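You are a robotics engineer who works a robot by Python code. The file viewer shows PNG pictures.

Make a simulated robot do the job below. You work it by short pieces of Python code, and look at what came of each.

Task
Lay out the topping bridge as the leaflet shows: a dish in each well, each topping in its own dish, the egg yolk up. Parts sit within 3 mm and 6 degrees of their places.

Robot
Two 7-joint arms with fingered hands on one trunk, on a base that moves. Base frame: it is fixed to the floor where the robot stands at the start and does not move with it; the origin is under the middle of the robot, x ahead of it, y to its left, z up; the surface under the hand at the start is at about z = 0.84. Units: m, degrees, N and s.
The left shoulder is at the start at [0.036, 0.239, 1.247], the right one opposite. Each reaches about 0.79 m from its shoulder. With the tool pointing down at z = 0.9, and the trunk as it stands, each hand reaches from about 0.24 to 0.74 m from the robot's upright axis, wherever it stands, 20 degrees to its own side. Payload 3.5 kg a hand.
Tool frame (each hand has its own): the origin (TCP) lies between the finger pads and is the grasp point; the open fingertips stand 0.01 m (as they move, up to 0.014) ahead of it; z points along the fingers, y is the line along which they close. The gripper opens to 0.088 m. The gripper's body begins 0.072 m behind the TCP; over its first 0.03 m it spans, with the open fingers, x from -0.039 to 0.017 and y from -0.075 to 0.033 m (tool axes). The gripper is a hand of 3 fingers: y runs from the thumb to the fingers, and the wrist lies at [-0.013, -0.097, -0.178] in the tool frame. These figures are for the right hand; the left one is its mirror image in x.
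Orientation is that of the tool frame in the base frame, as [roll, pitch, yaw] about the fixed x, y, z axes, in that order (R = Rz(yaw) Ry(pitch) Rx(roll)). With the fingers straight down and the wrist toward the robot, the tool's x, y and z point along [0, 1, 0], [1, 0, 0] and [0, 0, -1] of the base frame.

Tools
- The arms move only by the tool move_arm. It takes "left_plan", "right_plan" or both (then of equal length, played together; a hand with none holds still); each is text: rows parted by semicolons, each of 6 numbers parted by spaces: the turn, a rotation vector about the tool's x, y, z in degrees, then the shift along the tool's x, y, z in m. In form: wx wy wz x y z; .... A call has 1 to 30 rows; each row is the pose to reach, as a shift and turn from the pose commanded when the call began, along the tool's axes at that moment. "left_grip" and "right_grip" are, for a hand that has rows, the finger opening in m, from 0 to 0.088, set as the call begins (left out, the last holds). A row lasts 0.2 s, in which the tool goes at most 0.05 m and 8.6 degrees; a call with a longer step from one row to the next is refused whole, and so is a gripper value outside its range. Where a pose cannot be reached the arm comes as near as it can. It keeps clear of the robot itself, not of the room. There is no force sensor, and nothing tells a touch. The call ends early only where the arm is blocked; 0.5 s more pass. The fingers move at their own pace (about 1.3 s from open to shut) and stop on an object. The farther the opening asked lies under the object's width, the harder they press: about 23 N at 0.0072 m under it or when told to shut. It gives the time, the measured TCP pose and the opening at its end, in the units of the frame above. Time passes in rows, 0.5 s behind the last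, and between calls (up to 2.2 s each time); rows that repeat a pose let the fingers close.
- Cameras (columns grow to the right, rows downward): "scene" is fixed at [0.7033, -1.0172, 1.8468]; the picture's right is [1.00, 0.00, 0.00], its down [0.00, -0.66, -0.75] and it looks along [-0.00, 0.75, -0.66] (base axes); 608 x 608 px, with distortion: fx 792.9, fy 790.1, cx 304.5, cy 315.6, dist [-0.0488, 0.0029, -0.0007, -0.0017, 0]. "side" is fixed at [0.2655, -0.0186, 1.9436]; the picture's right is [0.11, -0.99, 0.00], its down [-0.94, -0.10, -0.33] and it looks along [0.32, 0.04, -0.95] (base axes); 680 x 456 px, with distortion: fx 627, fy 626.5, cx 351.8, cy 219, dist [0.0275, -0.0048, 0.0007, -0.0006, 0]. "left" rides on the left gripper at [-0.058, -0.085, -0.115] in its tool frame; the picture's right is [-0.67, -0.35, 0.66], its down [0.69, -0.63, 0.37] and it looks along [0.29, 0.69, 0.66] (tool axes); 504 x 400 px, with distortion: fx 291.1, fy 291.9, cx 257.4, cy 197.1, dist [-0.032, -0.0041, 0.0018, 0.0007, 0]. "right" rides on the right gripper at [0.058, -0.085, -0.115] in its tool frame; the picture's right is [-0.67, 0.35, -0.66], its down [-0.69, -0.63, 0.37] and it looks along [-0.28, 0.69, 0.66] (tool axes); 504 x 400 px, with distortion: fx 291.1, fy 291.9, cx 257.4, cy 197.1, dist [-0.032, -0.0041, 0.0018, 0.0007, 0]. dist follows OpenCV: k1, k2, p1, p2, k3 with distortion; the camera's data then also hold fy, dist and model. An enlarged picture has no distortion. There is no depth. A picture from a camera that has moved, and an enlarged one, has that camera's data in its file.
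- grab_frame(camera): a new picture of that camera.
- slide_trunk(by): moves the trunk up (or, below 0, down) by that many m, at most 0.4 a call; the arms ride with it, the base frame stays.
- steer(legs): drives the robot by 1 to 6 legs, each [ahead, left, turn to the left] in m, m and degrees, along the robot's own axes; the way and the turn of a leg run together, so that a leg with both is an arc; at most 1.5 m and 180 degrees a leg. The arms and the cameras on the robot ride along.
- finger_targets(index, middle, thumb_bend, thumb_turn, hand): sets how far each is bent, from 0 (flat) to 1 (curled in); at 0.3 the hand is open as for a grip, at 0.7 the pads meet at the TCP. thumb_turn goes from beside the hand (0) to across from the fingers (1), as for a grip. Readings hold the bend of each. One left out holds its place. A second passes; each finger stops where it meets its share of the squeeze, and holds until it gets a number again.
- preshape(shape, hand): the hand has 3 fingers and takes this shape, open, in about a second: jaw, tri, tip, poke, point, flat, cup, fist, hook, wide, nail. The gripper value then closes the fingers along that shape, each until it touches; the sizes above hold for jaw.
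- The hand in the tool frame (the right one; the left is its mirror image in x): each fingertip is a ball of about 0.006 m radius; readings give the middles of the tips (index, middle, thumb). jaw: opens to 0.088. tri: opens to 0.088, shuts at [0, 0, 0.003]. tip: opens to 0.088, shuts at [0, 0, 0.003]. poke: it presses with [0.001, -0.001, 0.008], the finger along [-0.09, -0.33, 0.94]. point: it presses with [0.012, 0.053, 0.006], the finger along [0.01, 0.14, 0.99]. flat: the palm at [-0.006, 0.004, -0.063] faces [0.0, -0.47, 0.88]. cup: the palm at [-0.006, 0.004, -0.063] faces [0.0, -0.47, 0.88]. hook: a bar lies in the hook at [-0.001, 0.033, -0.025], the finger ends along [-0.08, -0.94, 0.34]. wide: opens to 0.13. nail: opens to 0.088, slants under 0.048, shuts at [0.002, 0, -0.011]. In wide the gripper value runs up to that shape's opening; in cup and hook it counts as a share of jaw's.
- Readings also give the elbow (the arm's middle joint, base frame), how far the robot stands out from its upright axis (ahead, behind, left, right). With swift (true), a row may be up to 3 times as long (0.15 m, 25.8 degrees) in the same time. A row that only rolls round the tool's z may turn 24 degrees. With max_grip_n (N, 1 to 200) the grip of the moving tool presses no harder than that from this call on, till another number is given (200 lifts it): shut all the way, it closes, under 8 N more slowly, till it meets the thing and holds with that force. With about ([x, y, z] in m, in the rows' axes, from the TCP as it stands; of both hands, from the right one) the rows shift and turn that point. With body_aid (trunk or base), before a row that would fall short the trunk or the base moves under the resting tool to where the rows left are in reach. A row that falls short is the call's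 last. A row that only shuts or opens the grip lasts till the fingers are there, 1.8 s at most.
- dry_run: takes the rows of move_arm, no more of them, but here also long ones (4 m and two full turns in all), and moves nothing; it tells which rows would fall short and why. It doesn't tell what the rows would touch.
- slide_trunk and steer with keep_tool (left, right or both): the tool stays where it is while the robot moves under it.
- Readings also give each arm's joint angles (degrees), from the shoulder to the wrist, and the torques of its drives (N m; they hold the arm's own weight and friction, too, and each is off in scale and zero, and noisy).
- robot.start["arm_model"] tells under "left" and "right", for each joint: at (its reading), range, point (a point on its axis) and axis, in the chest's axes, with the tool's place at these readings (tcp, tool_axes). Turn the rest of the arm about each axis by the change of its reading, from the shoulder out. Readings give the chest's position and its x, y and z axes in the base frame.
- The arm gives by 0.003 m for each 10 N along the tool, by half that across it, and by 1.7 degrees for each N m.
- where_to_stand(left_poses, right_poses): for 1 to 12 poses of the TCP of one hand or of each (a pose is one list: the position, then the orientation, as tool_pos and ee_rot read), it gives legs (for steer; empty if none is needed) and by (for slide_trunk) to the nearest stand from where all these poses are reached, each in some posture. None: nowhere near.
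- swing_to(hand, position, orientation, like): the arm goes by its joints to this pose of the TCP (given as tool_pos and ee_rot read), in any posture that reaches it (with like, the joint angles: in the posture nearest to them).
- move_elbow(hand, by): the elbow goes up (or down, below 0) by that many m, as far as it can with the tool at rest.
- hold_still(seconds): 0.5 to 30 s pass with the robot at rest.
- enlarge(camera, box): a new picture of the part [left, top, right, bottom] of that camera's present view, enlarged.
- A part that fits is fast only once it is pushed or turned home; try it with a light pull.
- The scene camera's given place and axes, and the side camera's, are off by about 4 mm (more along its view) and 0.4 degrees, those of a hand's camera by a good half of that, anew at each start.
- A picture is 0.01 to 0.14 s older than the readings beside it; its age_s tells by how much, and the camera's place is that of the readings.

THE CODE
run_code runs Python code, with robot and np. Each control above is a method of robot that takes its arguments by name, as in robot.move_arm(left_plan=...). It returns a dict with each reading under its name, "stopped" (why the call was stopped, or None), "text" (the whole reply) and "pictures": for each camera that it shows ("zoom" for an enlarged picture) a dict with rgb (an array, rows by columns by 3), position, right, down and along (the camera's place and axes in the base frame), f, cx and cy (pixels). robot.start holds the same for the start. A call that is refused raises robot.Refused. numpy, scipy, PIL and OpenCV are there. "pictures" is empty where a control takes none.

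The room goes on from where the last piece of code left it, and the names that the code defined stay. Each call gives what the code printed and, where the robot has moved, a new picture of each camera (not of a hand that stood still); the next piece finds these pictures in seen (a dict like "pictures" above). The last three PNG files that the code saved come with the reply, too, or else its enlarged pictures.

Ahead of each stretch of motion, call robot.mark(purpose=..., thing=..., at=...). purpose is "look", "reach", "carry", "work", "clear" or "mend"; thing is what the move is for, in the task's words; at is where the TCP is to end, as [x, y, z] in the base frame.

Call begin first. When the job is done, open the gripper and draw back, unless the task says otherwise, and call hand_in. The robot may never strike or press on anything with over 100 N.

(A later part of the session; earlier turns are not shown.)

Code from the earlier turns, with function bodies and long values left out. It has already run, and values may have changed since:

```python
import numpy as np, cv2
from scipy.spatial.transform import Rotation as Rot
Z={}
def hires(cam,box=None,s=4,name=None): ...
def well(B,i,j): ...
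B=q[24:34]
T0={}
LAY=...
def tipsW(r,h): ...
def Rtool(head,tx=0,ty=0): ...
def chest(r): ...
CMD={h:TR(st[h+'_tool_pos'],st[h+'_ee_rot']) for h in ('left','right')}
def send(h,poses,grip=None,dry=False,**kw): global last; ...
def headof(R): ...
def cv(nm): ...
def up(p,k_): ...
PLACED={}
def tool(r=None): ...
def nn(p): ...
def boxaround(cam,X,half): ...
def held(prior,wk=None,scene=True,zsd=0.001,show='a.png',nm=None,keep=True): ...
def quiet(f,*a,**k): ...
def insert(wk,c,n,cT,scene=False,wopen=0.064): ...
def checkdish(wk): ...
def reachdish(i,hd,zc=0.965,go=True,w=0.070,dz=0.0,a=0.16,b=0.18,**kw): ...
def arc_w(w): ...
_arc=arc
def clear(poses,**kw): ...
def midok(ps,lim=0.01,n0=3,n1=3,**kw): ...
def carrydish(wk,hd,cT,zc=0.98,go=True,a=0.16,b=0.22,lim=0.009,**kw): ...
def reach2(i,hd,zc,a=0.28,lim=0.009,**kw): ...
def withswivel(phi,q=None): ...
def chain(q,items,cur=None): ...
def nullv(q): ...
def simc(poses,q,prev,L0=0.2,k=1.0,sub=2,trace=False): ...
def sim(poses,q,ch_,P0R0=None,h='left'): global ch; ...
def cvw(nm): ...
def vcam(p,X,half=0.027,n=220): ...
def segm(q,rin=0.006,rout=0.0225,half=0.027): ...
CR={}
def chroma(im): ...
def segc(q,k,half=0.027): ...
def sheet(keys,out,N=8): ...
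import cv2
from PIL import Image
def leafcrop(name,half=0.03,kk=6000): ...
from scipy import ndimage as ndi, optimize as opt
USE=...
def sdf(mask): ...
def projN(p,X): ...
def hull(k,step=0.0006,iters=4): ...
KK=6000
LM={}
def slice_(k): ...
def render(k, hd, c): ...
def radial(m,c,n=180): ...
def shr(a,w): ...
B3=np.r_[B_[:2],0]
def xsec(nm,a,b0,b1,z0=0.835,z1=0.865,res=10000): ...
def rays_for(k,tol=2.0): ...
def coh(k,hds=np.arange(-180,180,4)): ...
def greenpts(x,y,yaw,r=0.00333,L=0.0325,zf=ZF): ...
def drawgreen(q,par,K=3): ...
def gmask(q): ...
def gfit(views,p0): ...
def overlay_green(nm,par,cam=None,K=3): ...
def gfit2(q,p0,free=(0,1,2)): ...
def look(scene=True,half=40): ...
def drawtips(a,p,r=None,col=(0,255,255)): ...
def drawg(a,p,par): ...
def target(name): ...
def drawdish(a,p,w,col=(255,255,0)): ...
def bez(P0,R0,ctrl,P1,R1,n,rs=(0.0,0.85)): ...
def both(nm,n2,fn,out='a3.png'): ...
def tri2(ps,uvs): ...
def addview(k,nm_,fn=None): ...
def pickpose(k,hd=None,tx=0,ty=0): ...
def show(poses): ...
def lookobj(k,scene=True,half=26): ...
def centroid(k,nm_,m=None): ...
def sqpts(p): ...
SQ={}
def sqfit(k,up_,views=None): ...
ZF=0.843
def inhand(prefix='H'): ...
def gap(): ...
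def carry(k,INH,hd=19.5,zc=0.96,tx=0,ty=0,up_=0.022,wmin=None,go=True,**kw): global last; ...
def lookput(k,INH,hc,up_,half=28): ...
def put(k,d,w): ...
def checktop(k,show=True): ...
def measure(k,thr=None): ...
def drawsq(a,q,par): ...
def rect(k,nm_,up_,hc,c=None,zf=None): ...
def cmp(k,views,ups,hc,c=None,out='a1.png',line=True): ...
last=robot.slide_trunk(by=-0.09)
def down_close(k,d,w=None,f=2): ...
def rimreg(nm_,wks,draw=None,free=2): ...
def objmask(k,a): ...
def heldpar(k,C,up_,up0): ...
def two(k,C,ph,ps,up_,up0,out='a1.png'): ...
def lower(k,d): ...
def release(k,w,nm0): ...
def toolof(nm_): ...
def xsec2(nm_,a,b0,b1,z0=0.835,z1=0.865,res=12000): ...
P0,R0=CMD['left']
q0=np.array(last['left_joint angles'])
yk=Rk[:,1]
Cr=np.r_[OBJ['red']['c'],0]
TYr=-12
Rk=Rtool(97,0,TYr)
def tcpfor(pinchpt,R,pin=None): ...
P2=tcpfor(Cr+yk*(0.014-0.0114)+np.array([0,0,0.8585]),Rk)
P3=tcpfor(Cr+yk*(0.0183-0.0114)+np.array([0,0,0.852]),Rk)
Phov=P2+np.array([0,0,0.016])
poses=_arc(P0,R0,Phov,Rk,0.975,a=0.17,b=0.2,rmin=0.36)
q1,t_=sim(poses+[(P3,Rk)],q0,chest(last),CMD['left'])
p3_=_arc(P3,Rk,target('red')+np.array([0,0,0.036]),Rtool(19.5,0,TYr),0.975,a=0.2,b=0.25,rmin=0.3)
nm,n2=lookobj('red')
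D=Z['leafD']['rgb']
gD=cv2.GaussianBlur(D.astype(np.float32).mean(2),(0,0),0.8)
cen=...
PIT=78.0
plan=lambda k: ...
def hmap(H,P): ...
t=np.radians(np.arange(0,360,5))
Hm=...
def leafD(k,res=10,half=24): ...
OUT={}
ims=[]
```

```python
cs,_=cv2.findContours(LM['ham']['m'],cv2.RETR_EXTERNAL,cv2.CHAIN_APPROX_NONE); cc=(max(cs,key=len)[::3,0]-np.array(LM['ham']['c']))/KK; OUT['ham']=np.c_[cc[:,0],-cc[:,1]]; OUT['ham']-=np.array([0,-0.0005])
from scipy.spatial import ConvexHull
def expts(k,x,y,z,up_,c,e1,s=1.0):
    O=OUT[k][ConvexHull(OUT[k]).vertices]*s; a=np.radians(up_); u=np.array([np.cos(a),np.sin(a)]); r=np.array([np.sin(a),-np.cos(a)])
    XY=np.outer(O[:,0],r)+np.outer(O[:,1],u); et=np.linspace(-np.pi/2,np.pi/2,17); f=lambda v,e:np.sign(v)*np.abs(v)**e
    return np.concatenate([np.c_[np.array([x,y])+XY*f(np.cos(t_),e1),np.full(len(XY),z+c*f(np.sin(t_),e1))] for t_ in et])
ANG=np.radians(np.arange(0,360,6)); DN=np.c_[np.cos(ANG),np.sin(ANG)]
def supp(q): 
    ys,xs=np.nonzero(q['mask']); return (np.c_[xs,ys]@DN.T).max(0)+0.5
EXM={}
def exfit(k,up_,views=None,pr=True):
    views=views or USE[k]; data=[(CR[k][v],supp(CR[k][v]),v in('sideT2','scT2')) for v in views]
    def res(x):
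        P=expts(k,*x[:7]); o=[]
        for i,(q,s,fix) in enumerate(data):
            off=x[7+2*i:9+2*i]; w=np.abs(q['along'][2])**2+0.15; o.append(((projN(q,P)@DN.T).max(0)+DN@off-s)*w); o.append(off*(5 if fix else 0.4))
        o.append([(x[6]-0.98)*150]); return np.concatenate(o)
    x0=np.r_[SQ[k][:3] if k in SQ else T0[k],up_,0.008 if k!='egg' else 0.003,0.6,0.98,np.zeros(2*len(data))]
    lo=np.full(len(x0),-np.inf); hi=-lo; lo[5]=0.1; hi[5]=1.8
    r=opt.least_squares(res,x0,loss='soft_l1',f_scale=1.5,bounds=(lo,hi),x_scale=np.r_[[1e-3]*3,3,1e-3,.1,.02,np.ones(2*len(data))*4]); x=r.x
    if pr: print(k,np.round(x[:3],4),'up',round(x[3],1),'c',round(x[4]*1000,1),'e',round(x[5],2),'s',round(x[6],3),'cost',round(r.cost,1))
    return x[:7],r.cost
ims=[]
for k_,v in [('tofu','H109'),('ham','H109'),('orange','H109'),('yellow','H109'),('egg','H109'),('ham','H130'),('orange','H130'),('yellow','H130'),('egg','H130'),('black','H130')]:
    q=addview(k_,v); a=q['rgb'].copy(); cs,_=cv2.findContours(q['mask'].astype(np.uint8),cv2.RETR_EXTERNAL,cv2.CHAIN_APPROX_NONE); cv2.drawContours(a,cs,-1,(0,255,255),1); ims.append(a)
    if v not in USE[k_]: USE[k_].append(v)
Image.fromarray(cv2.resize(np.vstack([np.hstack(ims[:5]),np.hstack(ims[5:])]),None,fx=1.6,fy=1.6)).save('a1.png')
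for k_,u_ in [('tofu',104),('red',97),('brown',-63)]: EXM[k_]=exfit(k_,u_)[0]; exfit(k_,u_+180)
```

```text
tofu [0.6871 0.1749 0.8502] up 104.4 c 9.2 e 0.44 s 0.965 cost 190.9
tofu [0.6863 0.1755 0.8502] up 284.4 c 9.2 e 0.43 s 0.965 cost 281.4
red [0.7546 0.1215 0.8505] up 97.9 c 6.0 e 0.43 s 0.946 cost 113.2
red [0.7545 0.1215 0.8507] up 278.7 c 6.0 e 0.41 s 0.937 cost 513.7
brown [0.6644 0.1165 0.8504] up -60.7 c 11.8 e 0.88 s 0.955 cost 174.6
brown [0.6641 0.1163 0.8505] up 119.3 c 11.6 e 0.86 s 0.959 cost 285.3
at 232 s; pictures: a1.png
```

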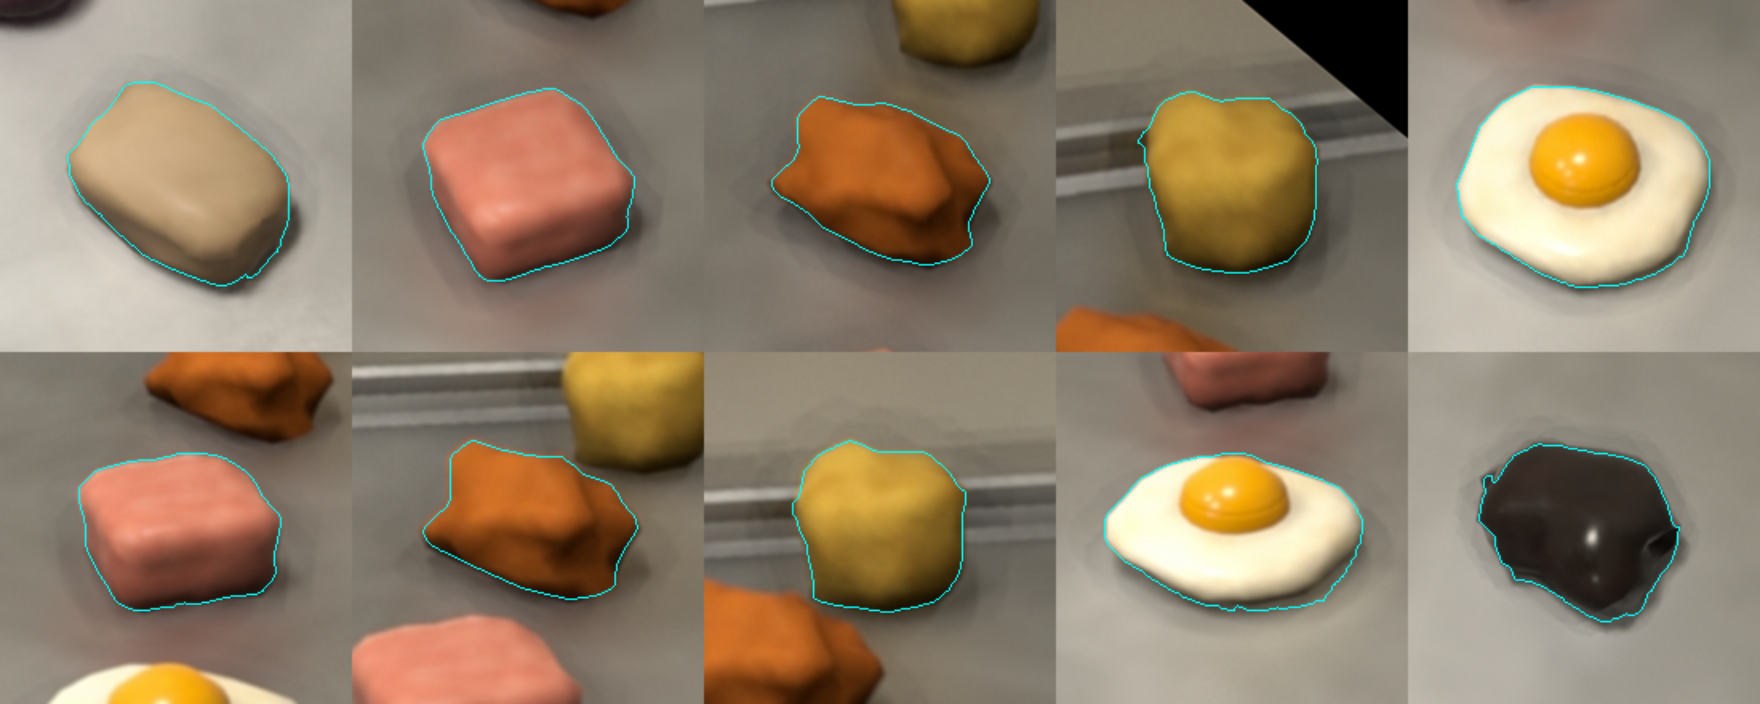

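```python
def gcmask(q,P,grow=9,shrink=9):
    uv=projN(q,P); m0=np.zeros(q['rgb'].shape[:2],np.uint8); cv2.fillConvexPoly(m0,cv2.convexHull(np.round(uv).astype(np.int32)),1); s=sdf(m0)
    m=np.full(m0.shape,cv2.GC_BGD,np.uint8); m[s<grow+8]=cv2.GC_PR_BGD; m[s<0]=cv2.GC_PR_FGD; m[s<-shrink-6]=cv2.GC_FGD
    cv2.grabCut(np.ascontiguousarray(q['rgb']),m,None,np.zeros((1,65)),np.zeros((1,65)),5,cv2.GC_INIT_WITH_MASK)
    m=(m==cv2.GC_FGD)|(m==cv2.GC_PR_FGD); m=ndi.binary_opening(m,iterations=2); lab,n=ndi.label(m); return ndi.binary_fill_holes(lab==np.argmax(np.bincount(lab.ravel())[1:])+1).astype(np.uint8)
RES={}
def dishfit(k,scene=True,out='a1.png',dish=True):
    if dish: checkdish(LAY[k])
    Tg=target(k); m=EXM[k]; C=Tg+np.array([0,0,m[2]-ZF]); qs=[]
    for cam,pf in [('side','cs')]+([('scene','sc')] if scene and LAY[k][1]==1 else []):
        n3=nn(pf); hires(cam,boxaround(cam,C,22),6,n3); qs.append(vcam(cv(n3),C))
    x=np.r_[C[:2],19.5]; mk=lambda x:expts(k,x[0],x[1],C[2],x[2],*m[4:7])
    for it in range(2):
        for q in qs: q['mask']=gcmask(q,mk(x))
        S=[supp(q) for q in qs]; W=[np.ones(len(ANG)),0.5*(DN[:,1]<0.2)]
        r=opt.least_squares(lambda x:np.concatenate([((projN(q,mk(x))@DN.T).max(0)-s)*w for q,s,w in zip(qs,S,W)]),x,loss='soft_l1',f_scale=1.5,x_scale=[1e-3,1e-3,3]); x=r.x
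    o=[]
    for q in qs:
        a=cv2.resize(q['rgb'],None,fx=3,fy=3,interpolation=cv2.INTER_CUBIC); cs,_=cv2.findContours(cv2.resize(q['mask'],None,fx=3,fy=3),cv2.RETR_EXTERNAL,cv2.CHAIN_APPROX_NONE); cv2.drawContours(a,cs,-1,(255,0,255),1)
        cv2.polylines(a,[cv2.convexHull(np.round((projN(q,mk(x))*3+1)*8).astype(np.int32))],True,(0,255,255),1,cv2.LINE_AA,3); o.append(a)
    Image.fromarray(np.hstack(o)).save(out); w=LAY[k]; RES[k]=x
    print(k,'from dish',np.round((x[:2]-np.array(PLACED[w])[:2])*1000,1),'from well',np.round((x[:2]-np.array(well(B,*w))[:2])*1000,1),'turn',round(x[2]-19.5,1),'rms',round(float(np.std(r.fun)),1)); return x
dishfit('tofu'); dishfit('brown',out='a2.png')
```

```text
dish (4, 1) side: off mm [ 0.1427 -0.8472] R 0.02895 72
tofu from dish [-0.7  0.7] from well [-0.6 -0.2] turn 3.9 rms 1.0
dish (1, 1) side: off mm [1.4404 0.4043] R 0.02896 72
brown from dish [ 1.7 -0.9] from well [ 3.2 -0.5] turn -2.5 rms 2.1
at 232 s; pictures: a1.png, a2.png
```

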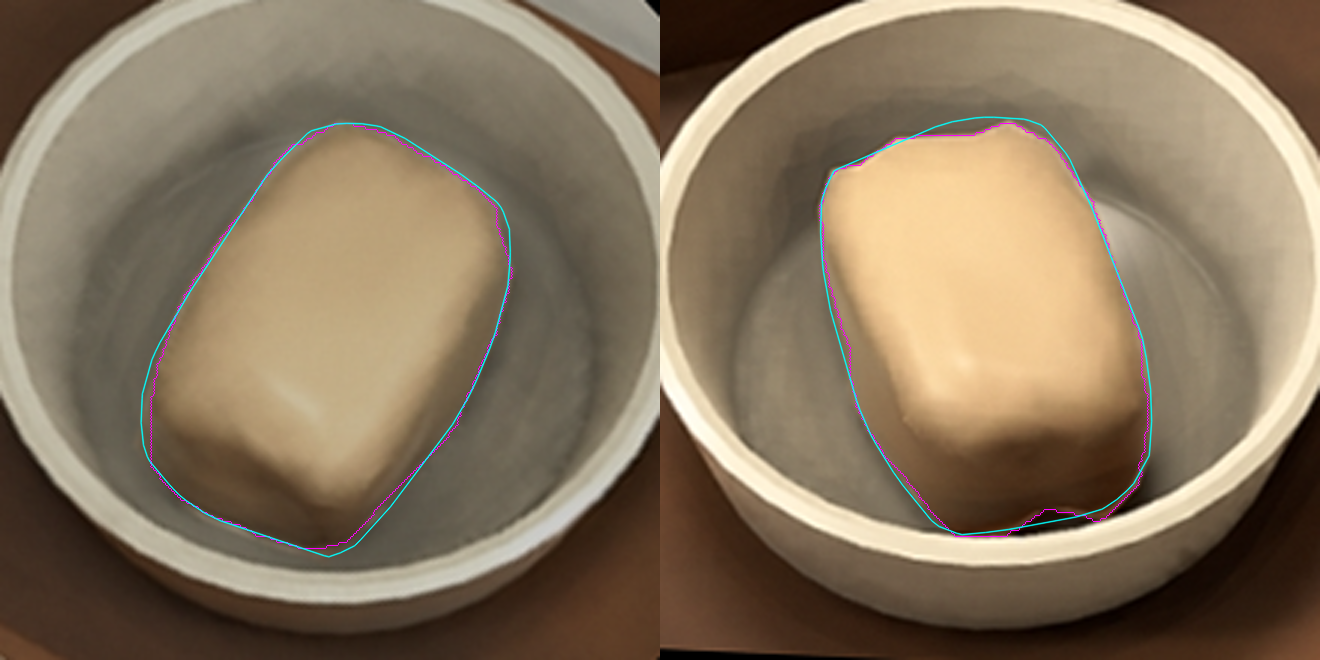

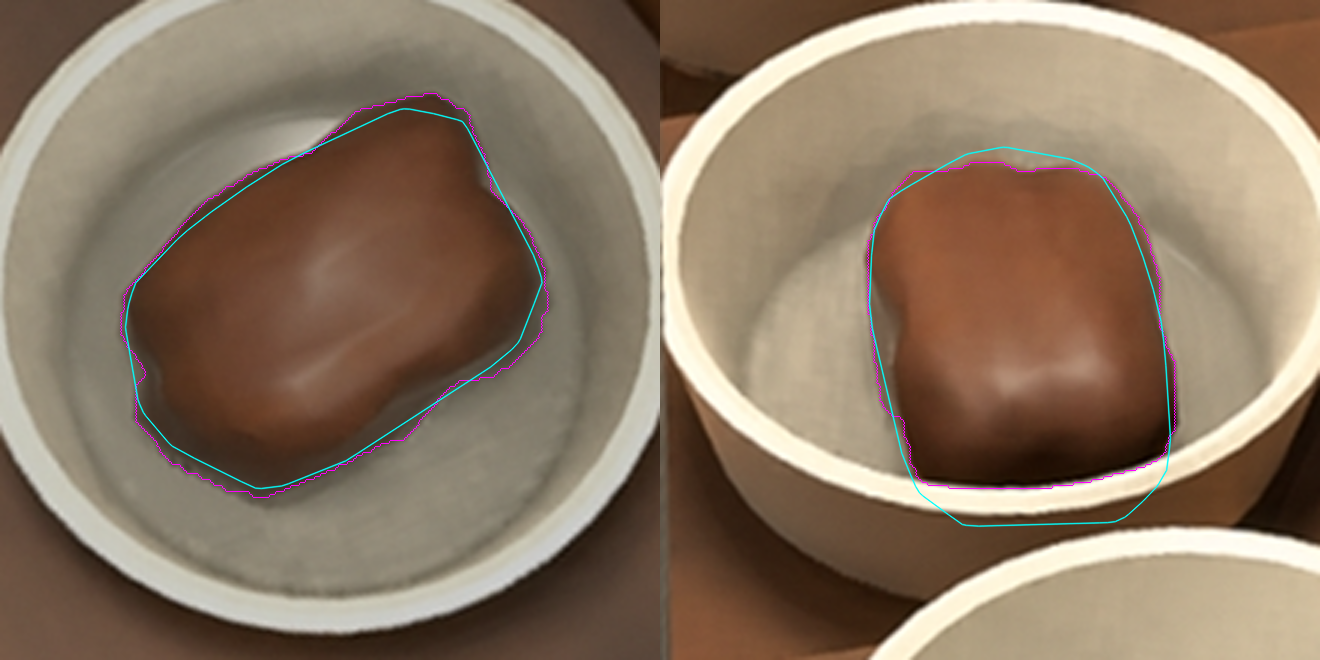

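```python
def occl(q,nm_,r=None,sh=np.zeros(3)):
    r=r or last; P,R=toolof(nm_); P=P+sh; t=np.array(r['left_fingertips'])[2]
    pts=[(t+np.array([0,-0.001,0.002]),0.0085),(t+np.array([0,-0.009,-0.014]),0.011),(np.array([0,-0.038,-0.04]),0.013),(np.array([0,-0.045,-0.07]),0.02)]
    m=np.zeros(q['rgb'].shape[:2],np.uint8)
    for (a,ra),(b,rb) in zip(pts[:-1],pts[1:]):
        for s in np.linspace(0,1,8):
            X=P+R@(a*(1-s)+b*s); uv=projN(q,X[None])[0]; rad=(ra*(1-s)+rb*s)*q['f']/float((X-q['position'])@q['along']); cv2.circle(m,tuple(np.round(uv).astype(int)),int(rad),1,-1)
    return m
def handfit(k,nm_,C,up_,p=None,free_up=False,out='a2.png',sh=np.zeros(3),col=True):
    """place of the topping as the hand picture has it, at height C[2]"""
    p=p or cv(nm_); m=EXM[k]; q=vcam(p,C); oc=occl(q,nm_,sh=sh); x=np.r_[C[:2],up_]; mk=lambda x:expts(k,x[0],x[1],C[2],x[2],*m[4:7])
    for it in range(2):
        q['mask']=(segc(q,k) if col else gcmask(q,mk(x))).astype(np.uint8)*(1-oc); S=supp(q); uv=projN(q,mk(x)); ext=uv[np.argmax(uv@DN.T,0)]
        W=1.0-ndi.map_coordinates(ndi.binary_dilation(oc,iterations=3).astype(float),[ext[:,1],ext[:,0]],order=0)
        r=opt.least_squares(lambda x:np.r_[((projN(q,mk(x))@DN.T).max(0)-S)*W,(x[2]-up_)*(0.3 if free_up else 30)],x,loss='soft_l1',f_scale=1.5,x_scale=[1e-3,1e-3,3]); x=r.x
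    a=cv2.resize(q['rgb'],None,fx=3,fy=3,interpolation=cv2.INTER_CUBIC); cs,_=cv2.findContours(cv2.resize(q['mask'],None,fx=3,fy=3),cv2.RETR_EXTERNAL,cv2.CHAIN_APPROX_NONE); cv2.drawContours(a,cs,-1,(255,0,255),1)
    cv2.polylines(a,[cv2.convexHull(np.round((projN(q,mk(x))*3+1)*8).astype(np.int32))],True,(0,255,255),1,cv2.LINE_AA,3); Image.fromarray(a).save(out)
    P,R=toolof(nm_); X=np.r_[x[:2],C[2]]; print(k,nm_,'at',np.round(X,4),'up',round(x[2],1),'in tool',np.round(R.T@(X-P-sh)*1000,1),'n',int(W.sum()),'rms',round(float(np.std(r.fun)),1)); return X,x[2]
X,u_=handfit('red',nm,EXM['red'][:3],97.9); P,R=toolof(nm); Preal=P+(EXM['red'][:3]-X); print(Preal,CMD['left'][0],Preal@B3)
```

```text
red H128 at [0.7555 0.1219 0.8505] up 97.9 in tool [ 5.3 -1.3 30.1] n 33 rms 1.2
[0.7534 0.1228 0.8811] [0.7533 0.1239 0.8789] 0.012715523837261931
at 232 s; pictures: a2.png
```

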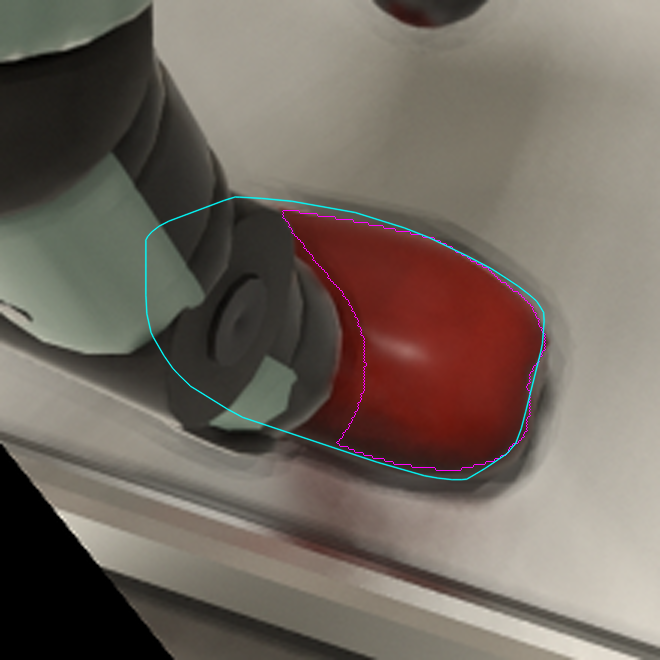

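```python
P0,R0=CMD['left']
way=[(0.0008,-0.004),(0.0023,-0.010),(0.0033,-0.0160),(0.0048,-0.0182),(0.0062,-0.0200),(0.0072,-0.0218),(0.0076,-0.0235)]
r=send('left',[(P0+yk*b+np.array([0,0,z]),R0) for b,z in way])
n_a=inhand(); nm,n2=lookobj('red')
X,u_=handfit('red',nm,EXM['red'][:3]+yk*0.004,97.9,free_up=True); print(X@B3)
```

```text
t 233.5 stopped None pos [0.7522 0.1314 0.8552] rot [-180.0, 12.0, -173.1] w 0.0235
  q [28.5, 12.7, 70.8, 82.3, -19.3, -112.7, 127.9] elbow a0.425 b-0.044 z0.990 chest [0.0588, 0.0278, 1.2446]
  err mm [-0.1283 -0.0099 -0.2017] deg [-0.  -0.  -0.1] tips [[0.0008, 0.018, 0.0031], [0.0066, -0.0031, -0.0408], [0.0001, -0.0193, 0.0033]]
H138 sc139
red H138 at [0.7538 0.1277 0.8505] up 99.2 in tool [ 0.5 -3.3  6.7] n 36 rms 1.2
0.017577141588831228
at 234 s; pictures: scene, left, side, a1.png, a2.png
```

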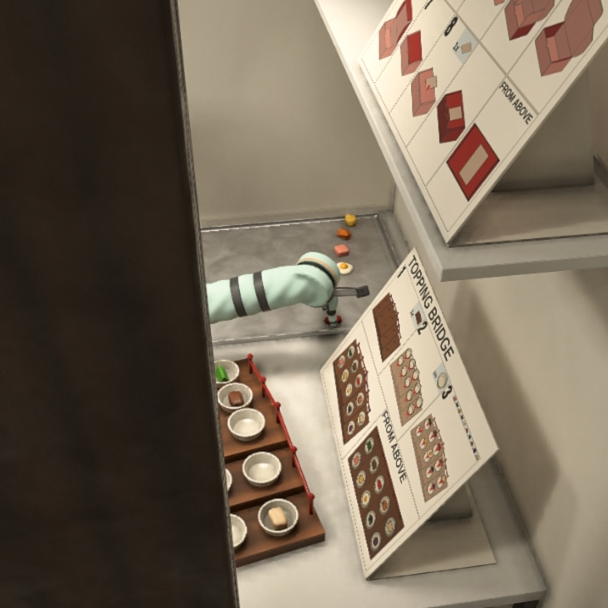

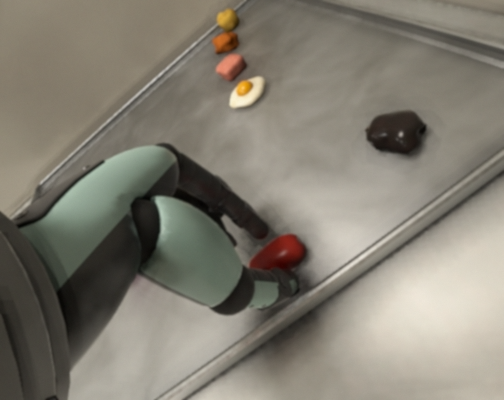

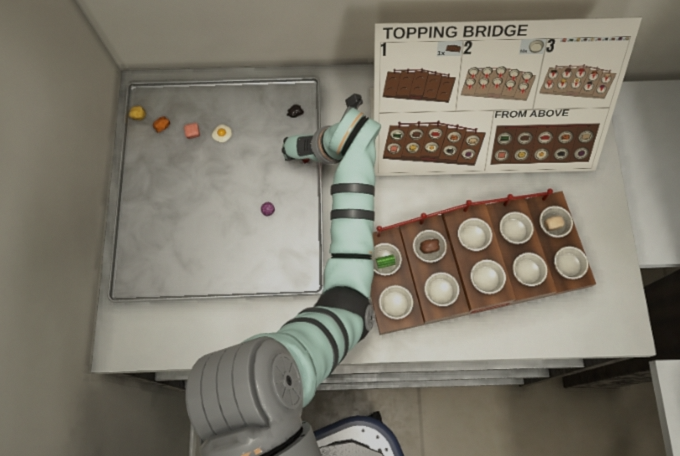

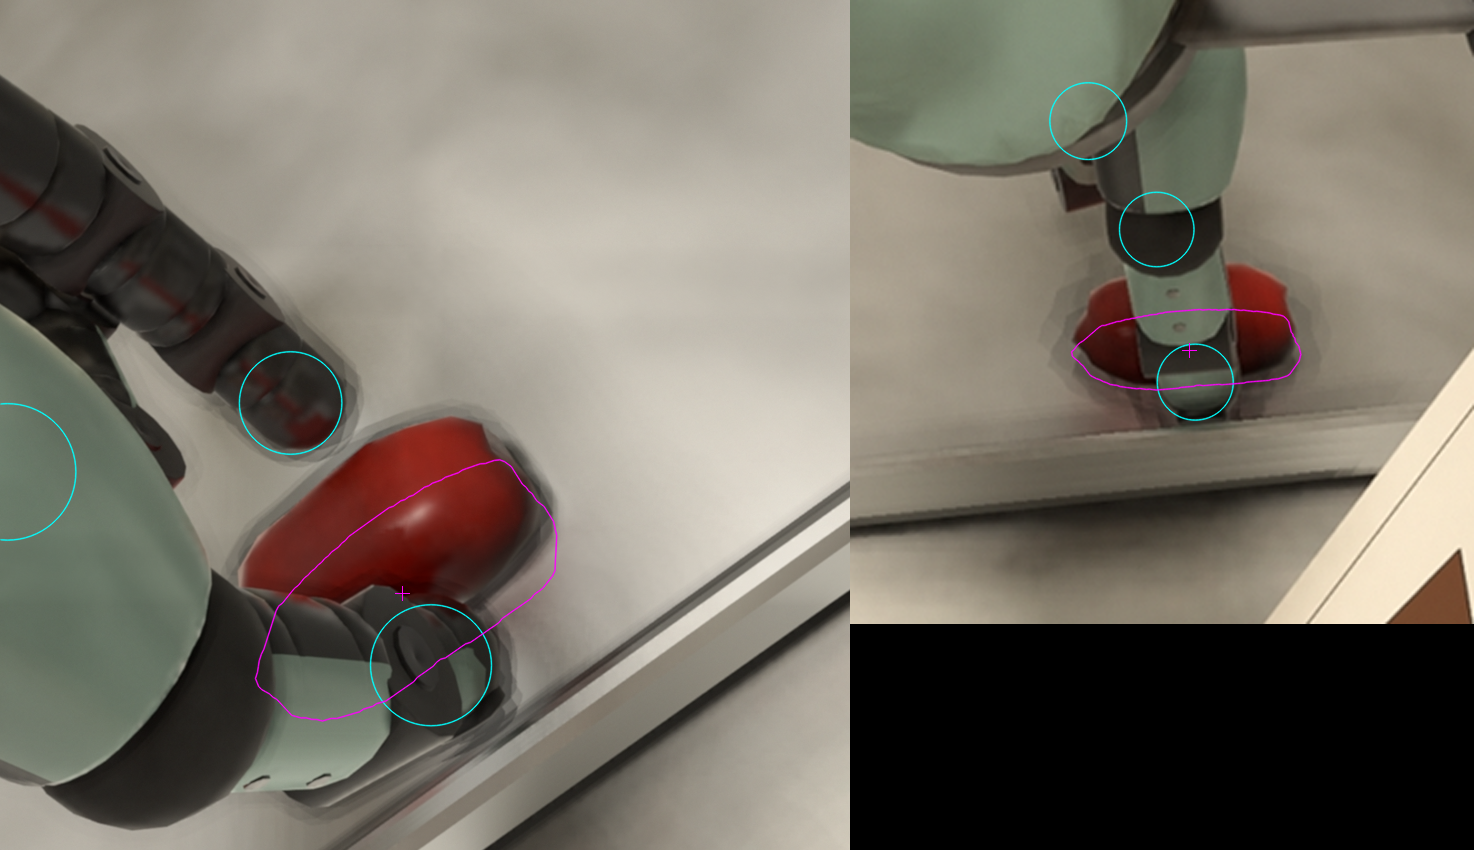

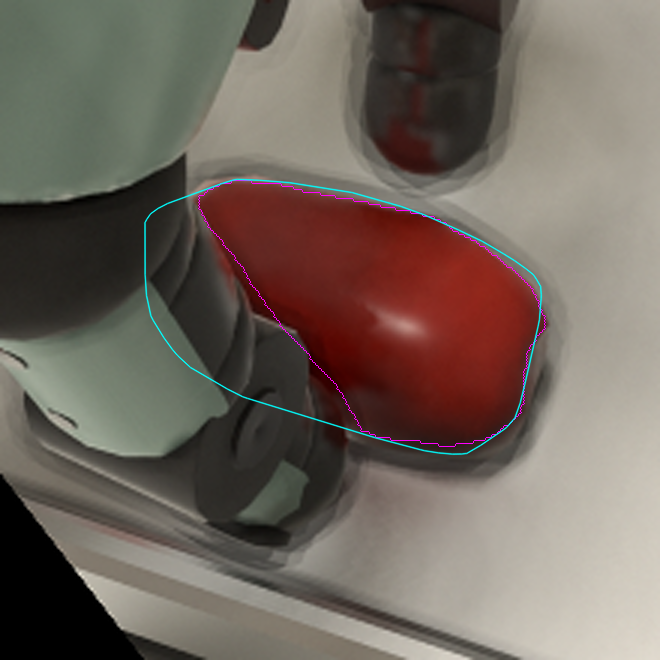

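```python
send('left',[CMD['left']],grip=0.0,max_grip_n=2); print('gap',gap()); n_b=inhand()
X,u_=handfit('red',n_b,X,99.2,free_up=True,out='a3.png')
P,R=toolof(n_b); t=np.array(last['left_fingertips']); print('tips mid',(t[0]+t[2])/2)
INH=R.T@(X-np.array([0,0,X[2]-ZF])-P); INH[1]=(INH[1]+(t[0,1]+t[2,1])/2+0.0002)/2; print(INH)
dh=u_-headof(R); print('dh',dh)
carry('red',INH,hd=19.5-np.clip(dh,-3,3),zc=0.975,ty=TYr,rmin=0.3,wmin=0.0125)
n_c=inhand(); Image.fromarray(np.hstack([Z[n_b]['rgb'],Z[n_c]['rgb']])).save('a2.png')
def hover(k,INH,out='a1.png',scene=None):
    scene=(LAY[k][1]==1) if scene is None else scene
    nm=nn('H'); hires('left',[200,165,375,340],5,nm); ph,sh=rimreg(nm,[LAY[k]]); P,R=toolof(nm); m=EXM[k]
    C=P+sh+R@INH+np.array([0,0,m[2]-ZF]); ps=[ph]; n2=None
    if scene: n2=nn('sc'); hires('scene',boxaround('scene',C,26),6,n2); ps.append(cv(n2))
    HOV.update(nm=nm,n2=n2,ps=ps,sh=sh,C=C); showheld(k,C,19.5,out); print(nm,n2); return C
def showheld(k,C,up_,out='a1.png'):
    o=[]; m=EXM[k]
    for p in HOV['ps']:
        q=up(vcam(p,C,half=0.032,n=320),2); a=q['rgb'].copy(); cv2.polylines(a,[cv2.convexHull(np.round(projN(q,expts(k,*C,up_,*m[4:7]))*8).astype(np.int32))],True,(0,255,255),1,cv2.LINE_AA,3); o.append(drawdish(a,q,LAY[k]))
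    Image.fromarray(np.hstack(o)).save(out); print('bottom-target',np.round((C-target(k)-np.array([0,0,m[2]-ZF]))*1000,1))
HOV={}
C=hover('red',INH)
```

```text
t 234.6 stopped None pos [0.7521 0.1314 0.8554] rot [180.0, 12.0, -173.3] w 0.0118
  q [28.5, 12.7, 70.8, 82.4, -19.3, -112.7, 127.9] elbow a0.425 b-0.044 z0.990 chest [0.0588, 0.0279, 1.2446]
  err mm [-0.2283 -0.0099 -0.0017] deg [-0.  -0.  -0.3] tips [[0.0003, 0.0145, 0.0037], [0.0077, -0.0026, -0.0419], [0.0, -0.0138, 0.0038]]
gap 0.0163
red H140 at [0.754  0.1319 0.8505] up 91.9 in tool [-0.1  0.8  7. ] n 39 rms 4.6
tips mid [0.0001 0.0004 0.0037]
[0.0015 0.0007 0.0143]
dh -4.728600233718865
17 [('table', 0.0051, 0.0), ('W21', 0.0099, 18.0), ('rail', 0.0164, 18.0), ('post', 0.0165, 18.0), ('leaflet', 0.0192, 0.0), ('W20', 0.0273, 18.0), ('bridge', 0.0279, 18.0)]
q 20 -3 18 111 2 -121 101 | E a0.32 b-0.05 z0.96 | zmin 0.963 bmax -0.046 err 0.0000 margin 17(j2) rows 19
t 235.4 stopped None pos [0.7505 0.1314 0.8692] rot [-180.0, 12.0, -173.1] w 0.0109
  q [29.4, 12.6, 71.2, 84.6, -19.4, -114.3, 126.6] elbow a0.425 b-0.048 z0.991 chest [0.0587, 0.0278, 1.2446]
  err mm [-1.8283 -0.0099  1.7983] deg [-0.  -0.  -0.1] tips [[0.0003, 0.0145, 0.0037], [0.0077, -0.0026, -0.0419], [0.0, -0.0138, 0.0038]]
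gap 0.0163 0.0163
t 239.9 stopped None pos [ 0.6068 -0.1877  0.9357] rot [180.0, 12.0, 112.4] w 0.0108
  q [18.4, 0.6, 14.8, 112.3, 9.2, -126.5, 107.6] elbow a0.341 b-0.035 z0.961 chest [0.0576, 0.0279, 1.2454]
  err mm [-1.8264  0.3872  0.4257] deg [-0.   0.  -0.1] tips [[0.0001, 0.0136, 0.0036], [0.0077, -0.0026, -0.0419], [0.0, -0.0138, 0.0038]]
gap 0.0154
rimreg H142 63 shift mm [-0.46 -0.26  0.  ] mad 0.1
bottom-target [-0.5  1.1 23.4]
H142 sc143
at 240 s; pictures: scene, left, side, a3.png, a2.png, a1.png
```

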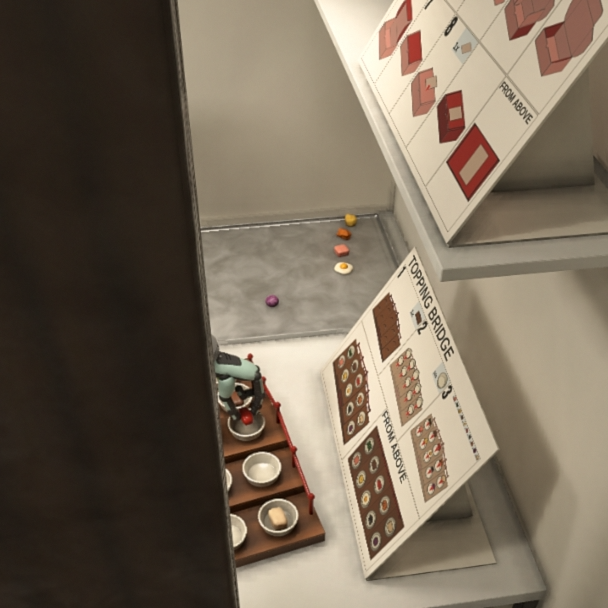

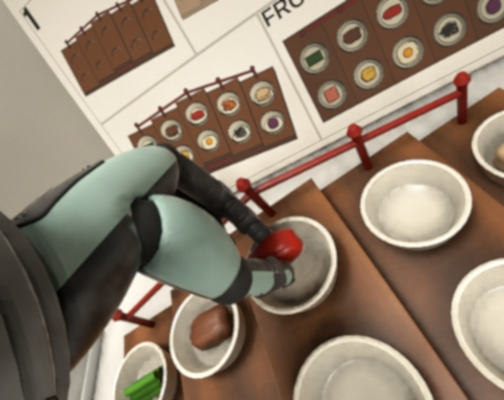

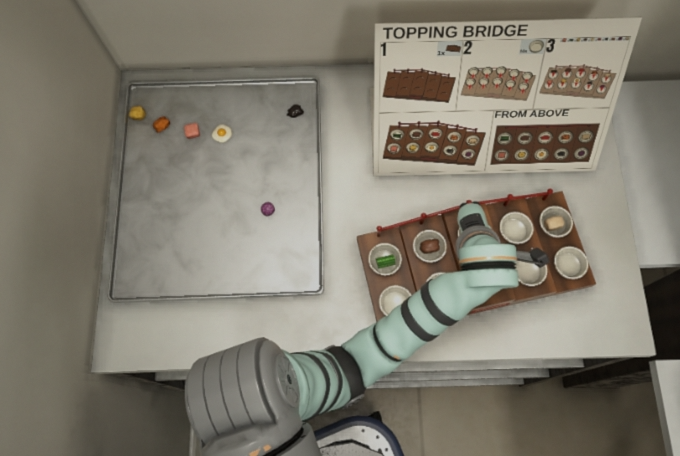

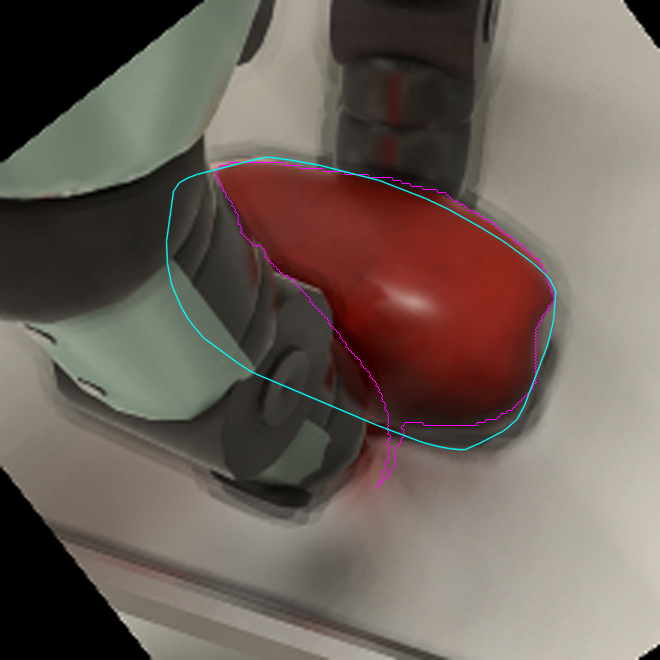

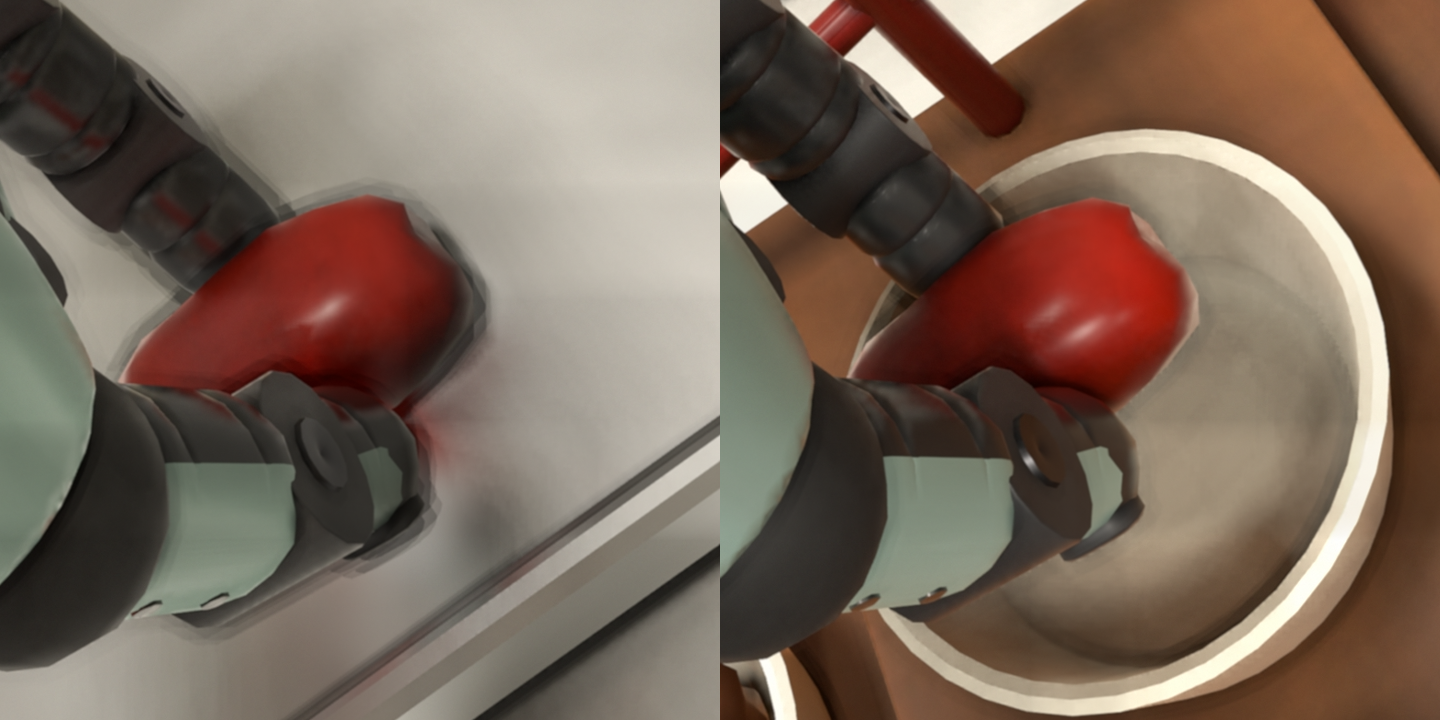

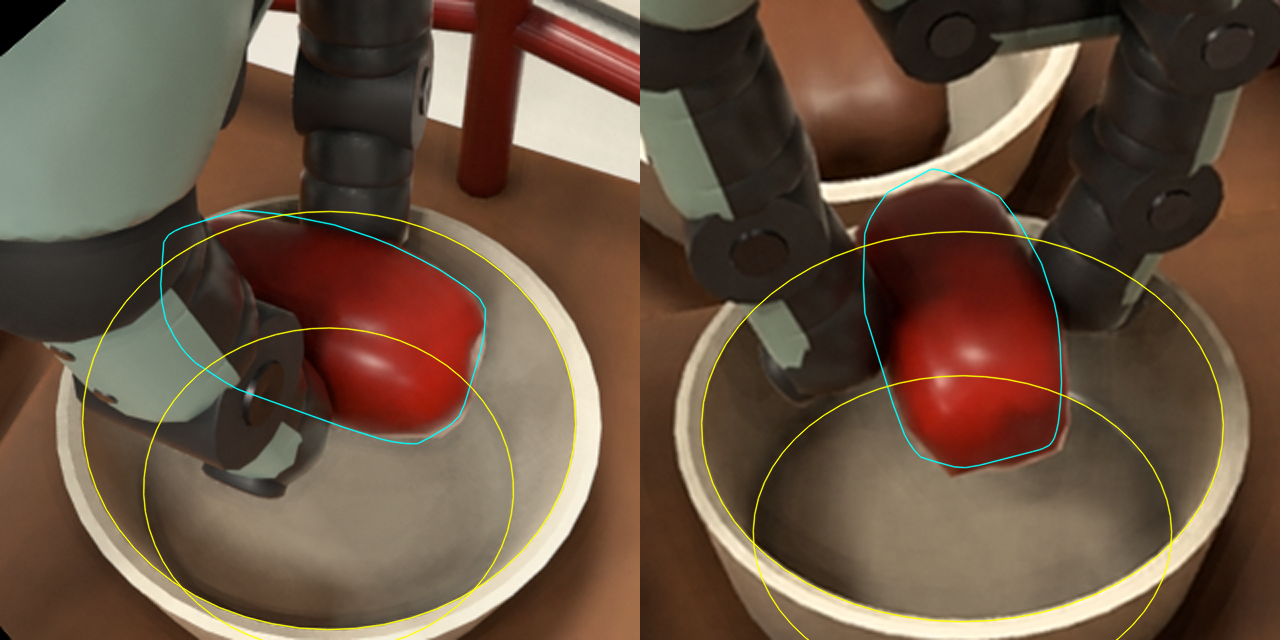

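```python
def heldfit(k,C,up_=19.5,out='a1.png',zsig=0.002):
    m=EXM[k]; qs=[vcam(p,C) for p in HOV['ps']]; oc=occl(qs[0],HOV['nm'],sh=HOV['sh']); x=np.r_[C,up_]; mk=lambda x:expts(k,x[0],x[1],x[2],x[3],*m[4:7])
    for it in range(2):
        Ws=[];Ss=[]
        for i,q in enumerate(qs):
            q['mask']=gcmask(q,mk(x),grow=2,shrink=4); uv=projN(q,mk(x)); ext=uv[np.argmax(uv@DN.T,0)]; W=np.ones(len(ANG))
            if i==0: q['mask']*=(1-oc); W=1.0-ndi.map_coordinates(ndi.binary_dilation(oc,iterations=3).astype(float),[ext[:,1],ext[:,0]],order=0)
            Ws.append(W); Ss.append(supp(q))
        r=opt.least_squares(lambda x:np.r_[np.concatenate([((projN(q,mk(x))@DN.T).max(0)-s)*w for q,s,w in zip(qs,Ss,Ws)]),(x[2]-C[2])/zsig*3],x,loss='soft_l1',f_scale=1.5,x_scale=[1e-3,1e-3,1e-3,3]); x=r.x
    o=[]
    for q in qs:
        a=cv2.resize(q['rgb'],None,fx=3,fy=3,interpolation=cv2.INTER_CUBIC); cs,_=cv2.findContours(cv2.resize(q['mask'],None,fx=3,fy=3),cv2.RETR_EXTERNAL,cv2.CHAIN_APPROX_NONE); cv2.drawContours(a,cs,-1,(255,0,255),1)
        cv2.polylines(a,[cv2.convexHull(np.round((projN(q,mk(x))*3+1)*8).astype(np.int32))],True,(0,255,255),1,cv2.LINE_AA,3); o.append(a)
    Image.fromarray(np.hstack(o)).save(out); e=x[:3]-target(k)-np.array([0,0,m[2]-ZF]); print(k,'bottom-target',np.round(e*1000,1),'turn',round(x[3]-19.5,1),'rms',round(float(np.std(r.fun)),1)); return e,x[3]-19.5
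e,tn=heldfit('red',C,23)
```

```text
red bottom-target [-0.5  0.9 23. ] turn 3.9 rms 1.9
at 240 s; pictures: a1.png
```

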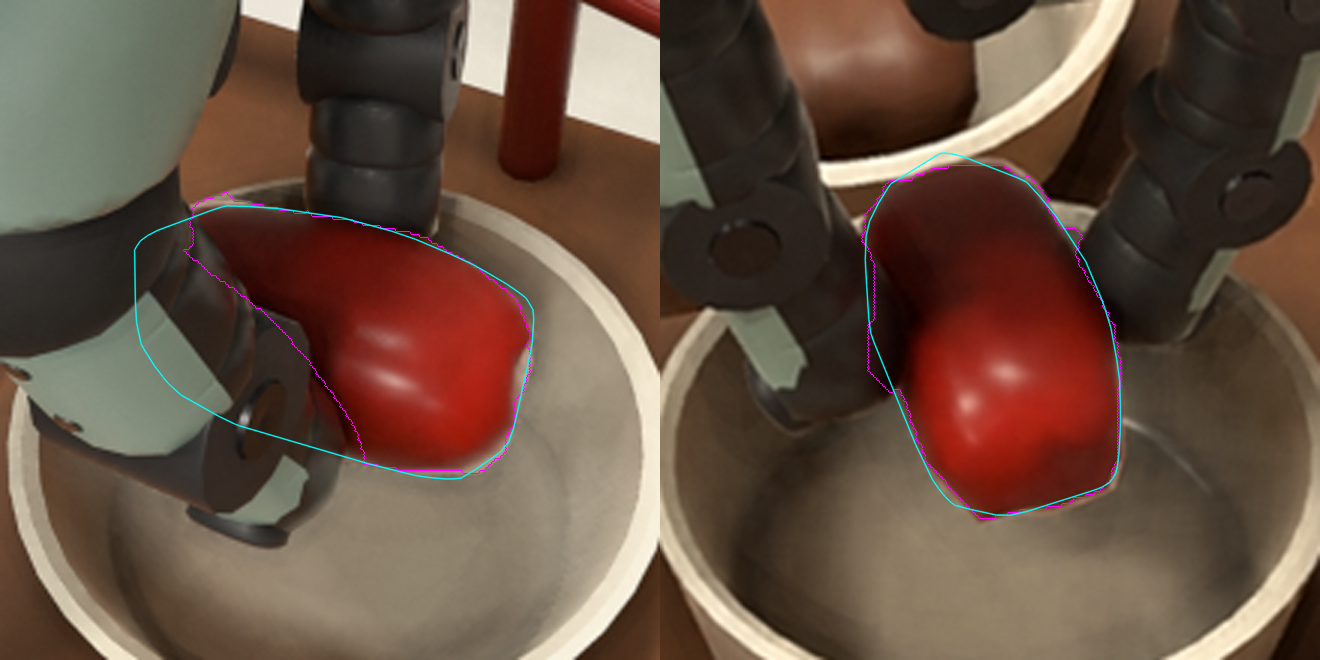

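```python
def lower(k,d,turn=0.0):
    P0,R0=CMD['left']; d=np.array(d); C=P0+R0@INH; ps=[]
    for s in (0.35,0.75,0.95,1.0):
        u=min(1,s*1.6); Rz=Rot.from_euler('z',turn*u,degrees=True).as_matrix(); R=Rz@R0; ps.append((C+np.r_[d[:2]*u,d[2]*s]-R@INH,R))
    send('left',ps)
    nm0=nn('H'); hires('left',[205,180,365,340],5,nm0); ph,sh=rimreg(nm0,[LAY[k]]); P,R=toolof(nm0)
    C=P+R@INH+sh; print('bottom-target',np.round((C-target(k))*1000,1)); return nm0,C-target(k)
P,R=toolof(HOV['nm']); INH=R.T@(target('red')+e-P-HOV['sh']); print(INH)
n0,e2=lower('red',[-e[0],-e[1],-0.020],-tn)
if np.hypot(*e2[:2])<0.0013: nm,n2=release('red',0.0205,n0)
```

```text
[0.0014 0.0006 0.0148]
t 241.1 stopped None pos [ 0.6089 -0.1883  0.9158] rot [179.8, 11.8, 108.6] w 0.0108
  q [14.5, 7.8, 8.7, 111.0, 16.9, -125.4, 112.8] elbow a0.371 b-0.004 z0.957 chest [0.0578, 0.028, 1.2455]
  err mm [-0.3418  0.6271  0.5257] deg [ 0.252  -0.1217  0.0489] tips [[0.0001, 0.0136, 0.0036], [0.0077, -0.0026, -0.0419], [0.0, -0.0138, 0.0038]]
rimreg H144 57 shift mm [0.31 1.21 0.  ] mad 0.09
bottom-target [0.5 0.6 2.2]
t 242.2 stopped None pos [ 0.609  -0.1883  0.9161] rot [179.8, 11.8, 108.6] w 0.017
  q [14.5, 7.8, 8.8, 111.1, 17.0, -125.4, 112.7] elbow a0.369 b-0.005 z0.959 chest [0.0577, 0.0281, 1.2455]
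  err mm [-0.2418  0.6271  0.8257] deg [ 0.252  -0.1217  0.0489] tips [[0.0001, 0.0172, 0.0044], [0.0071, -0.0032, -0.0412], [-0.0005, -0.0178, 0.0029]]
gap 0.023
H144 H145 sc146
at 242 s; pictures: scene, left, side, a1.png, a2.png
```

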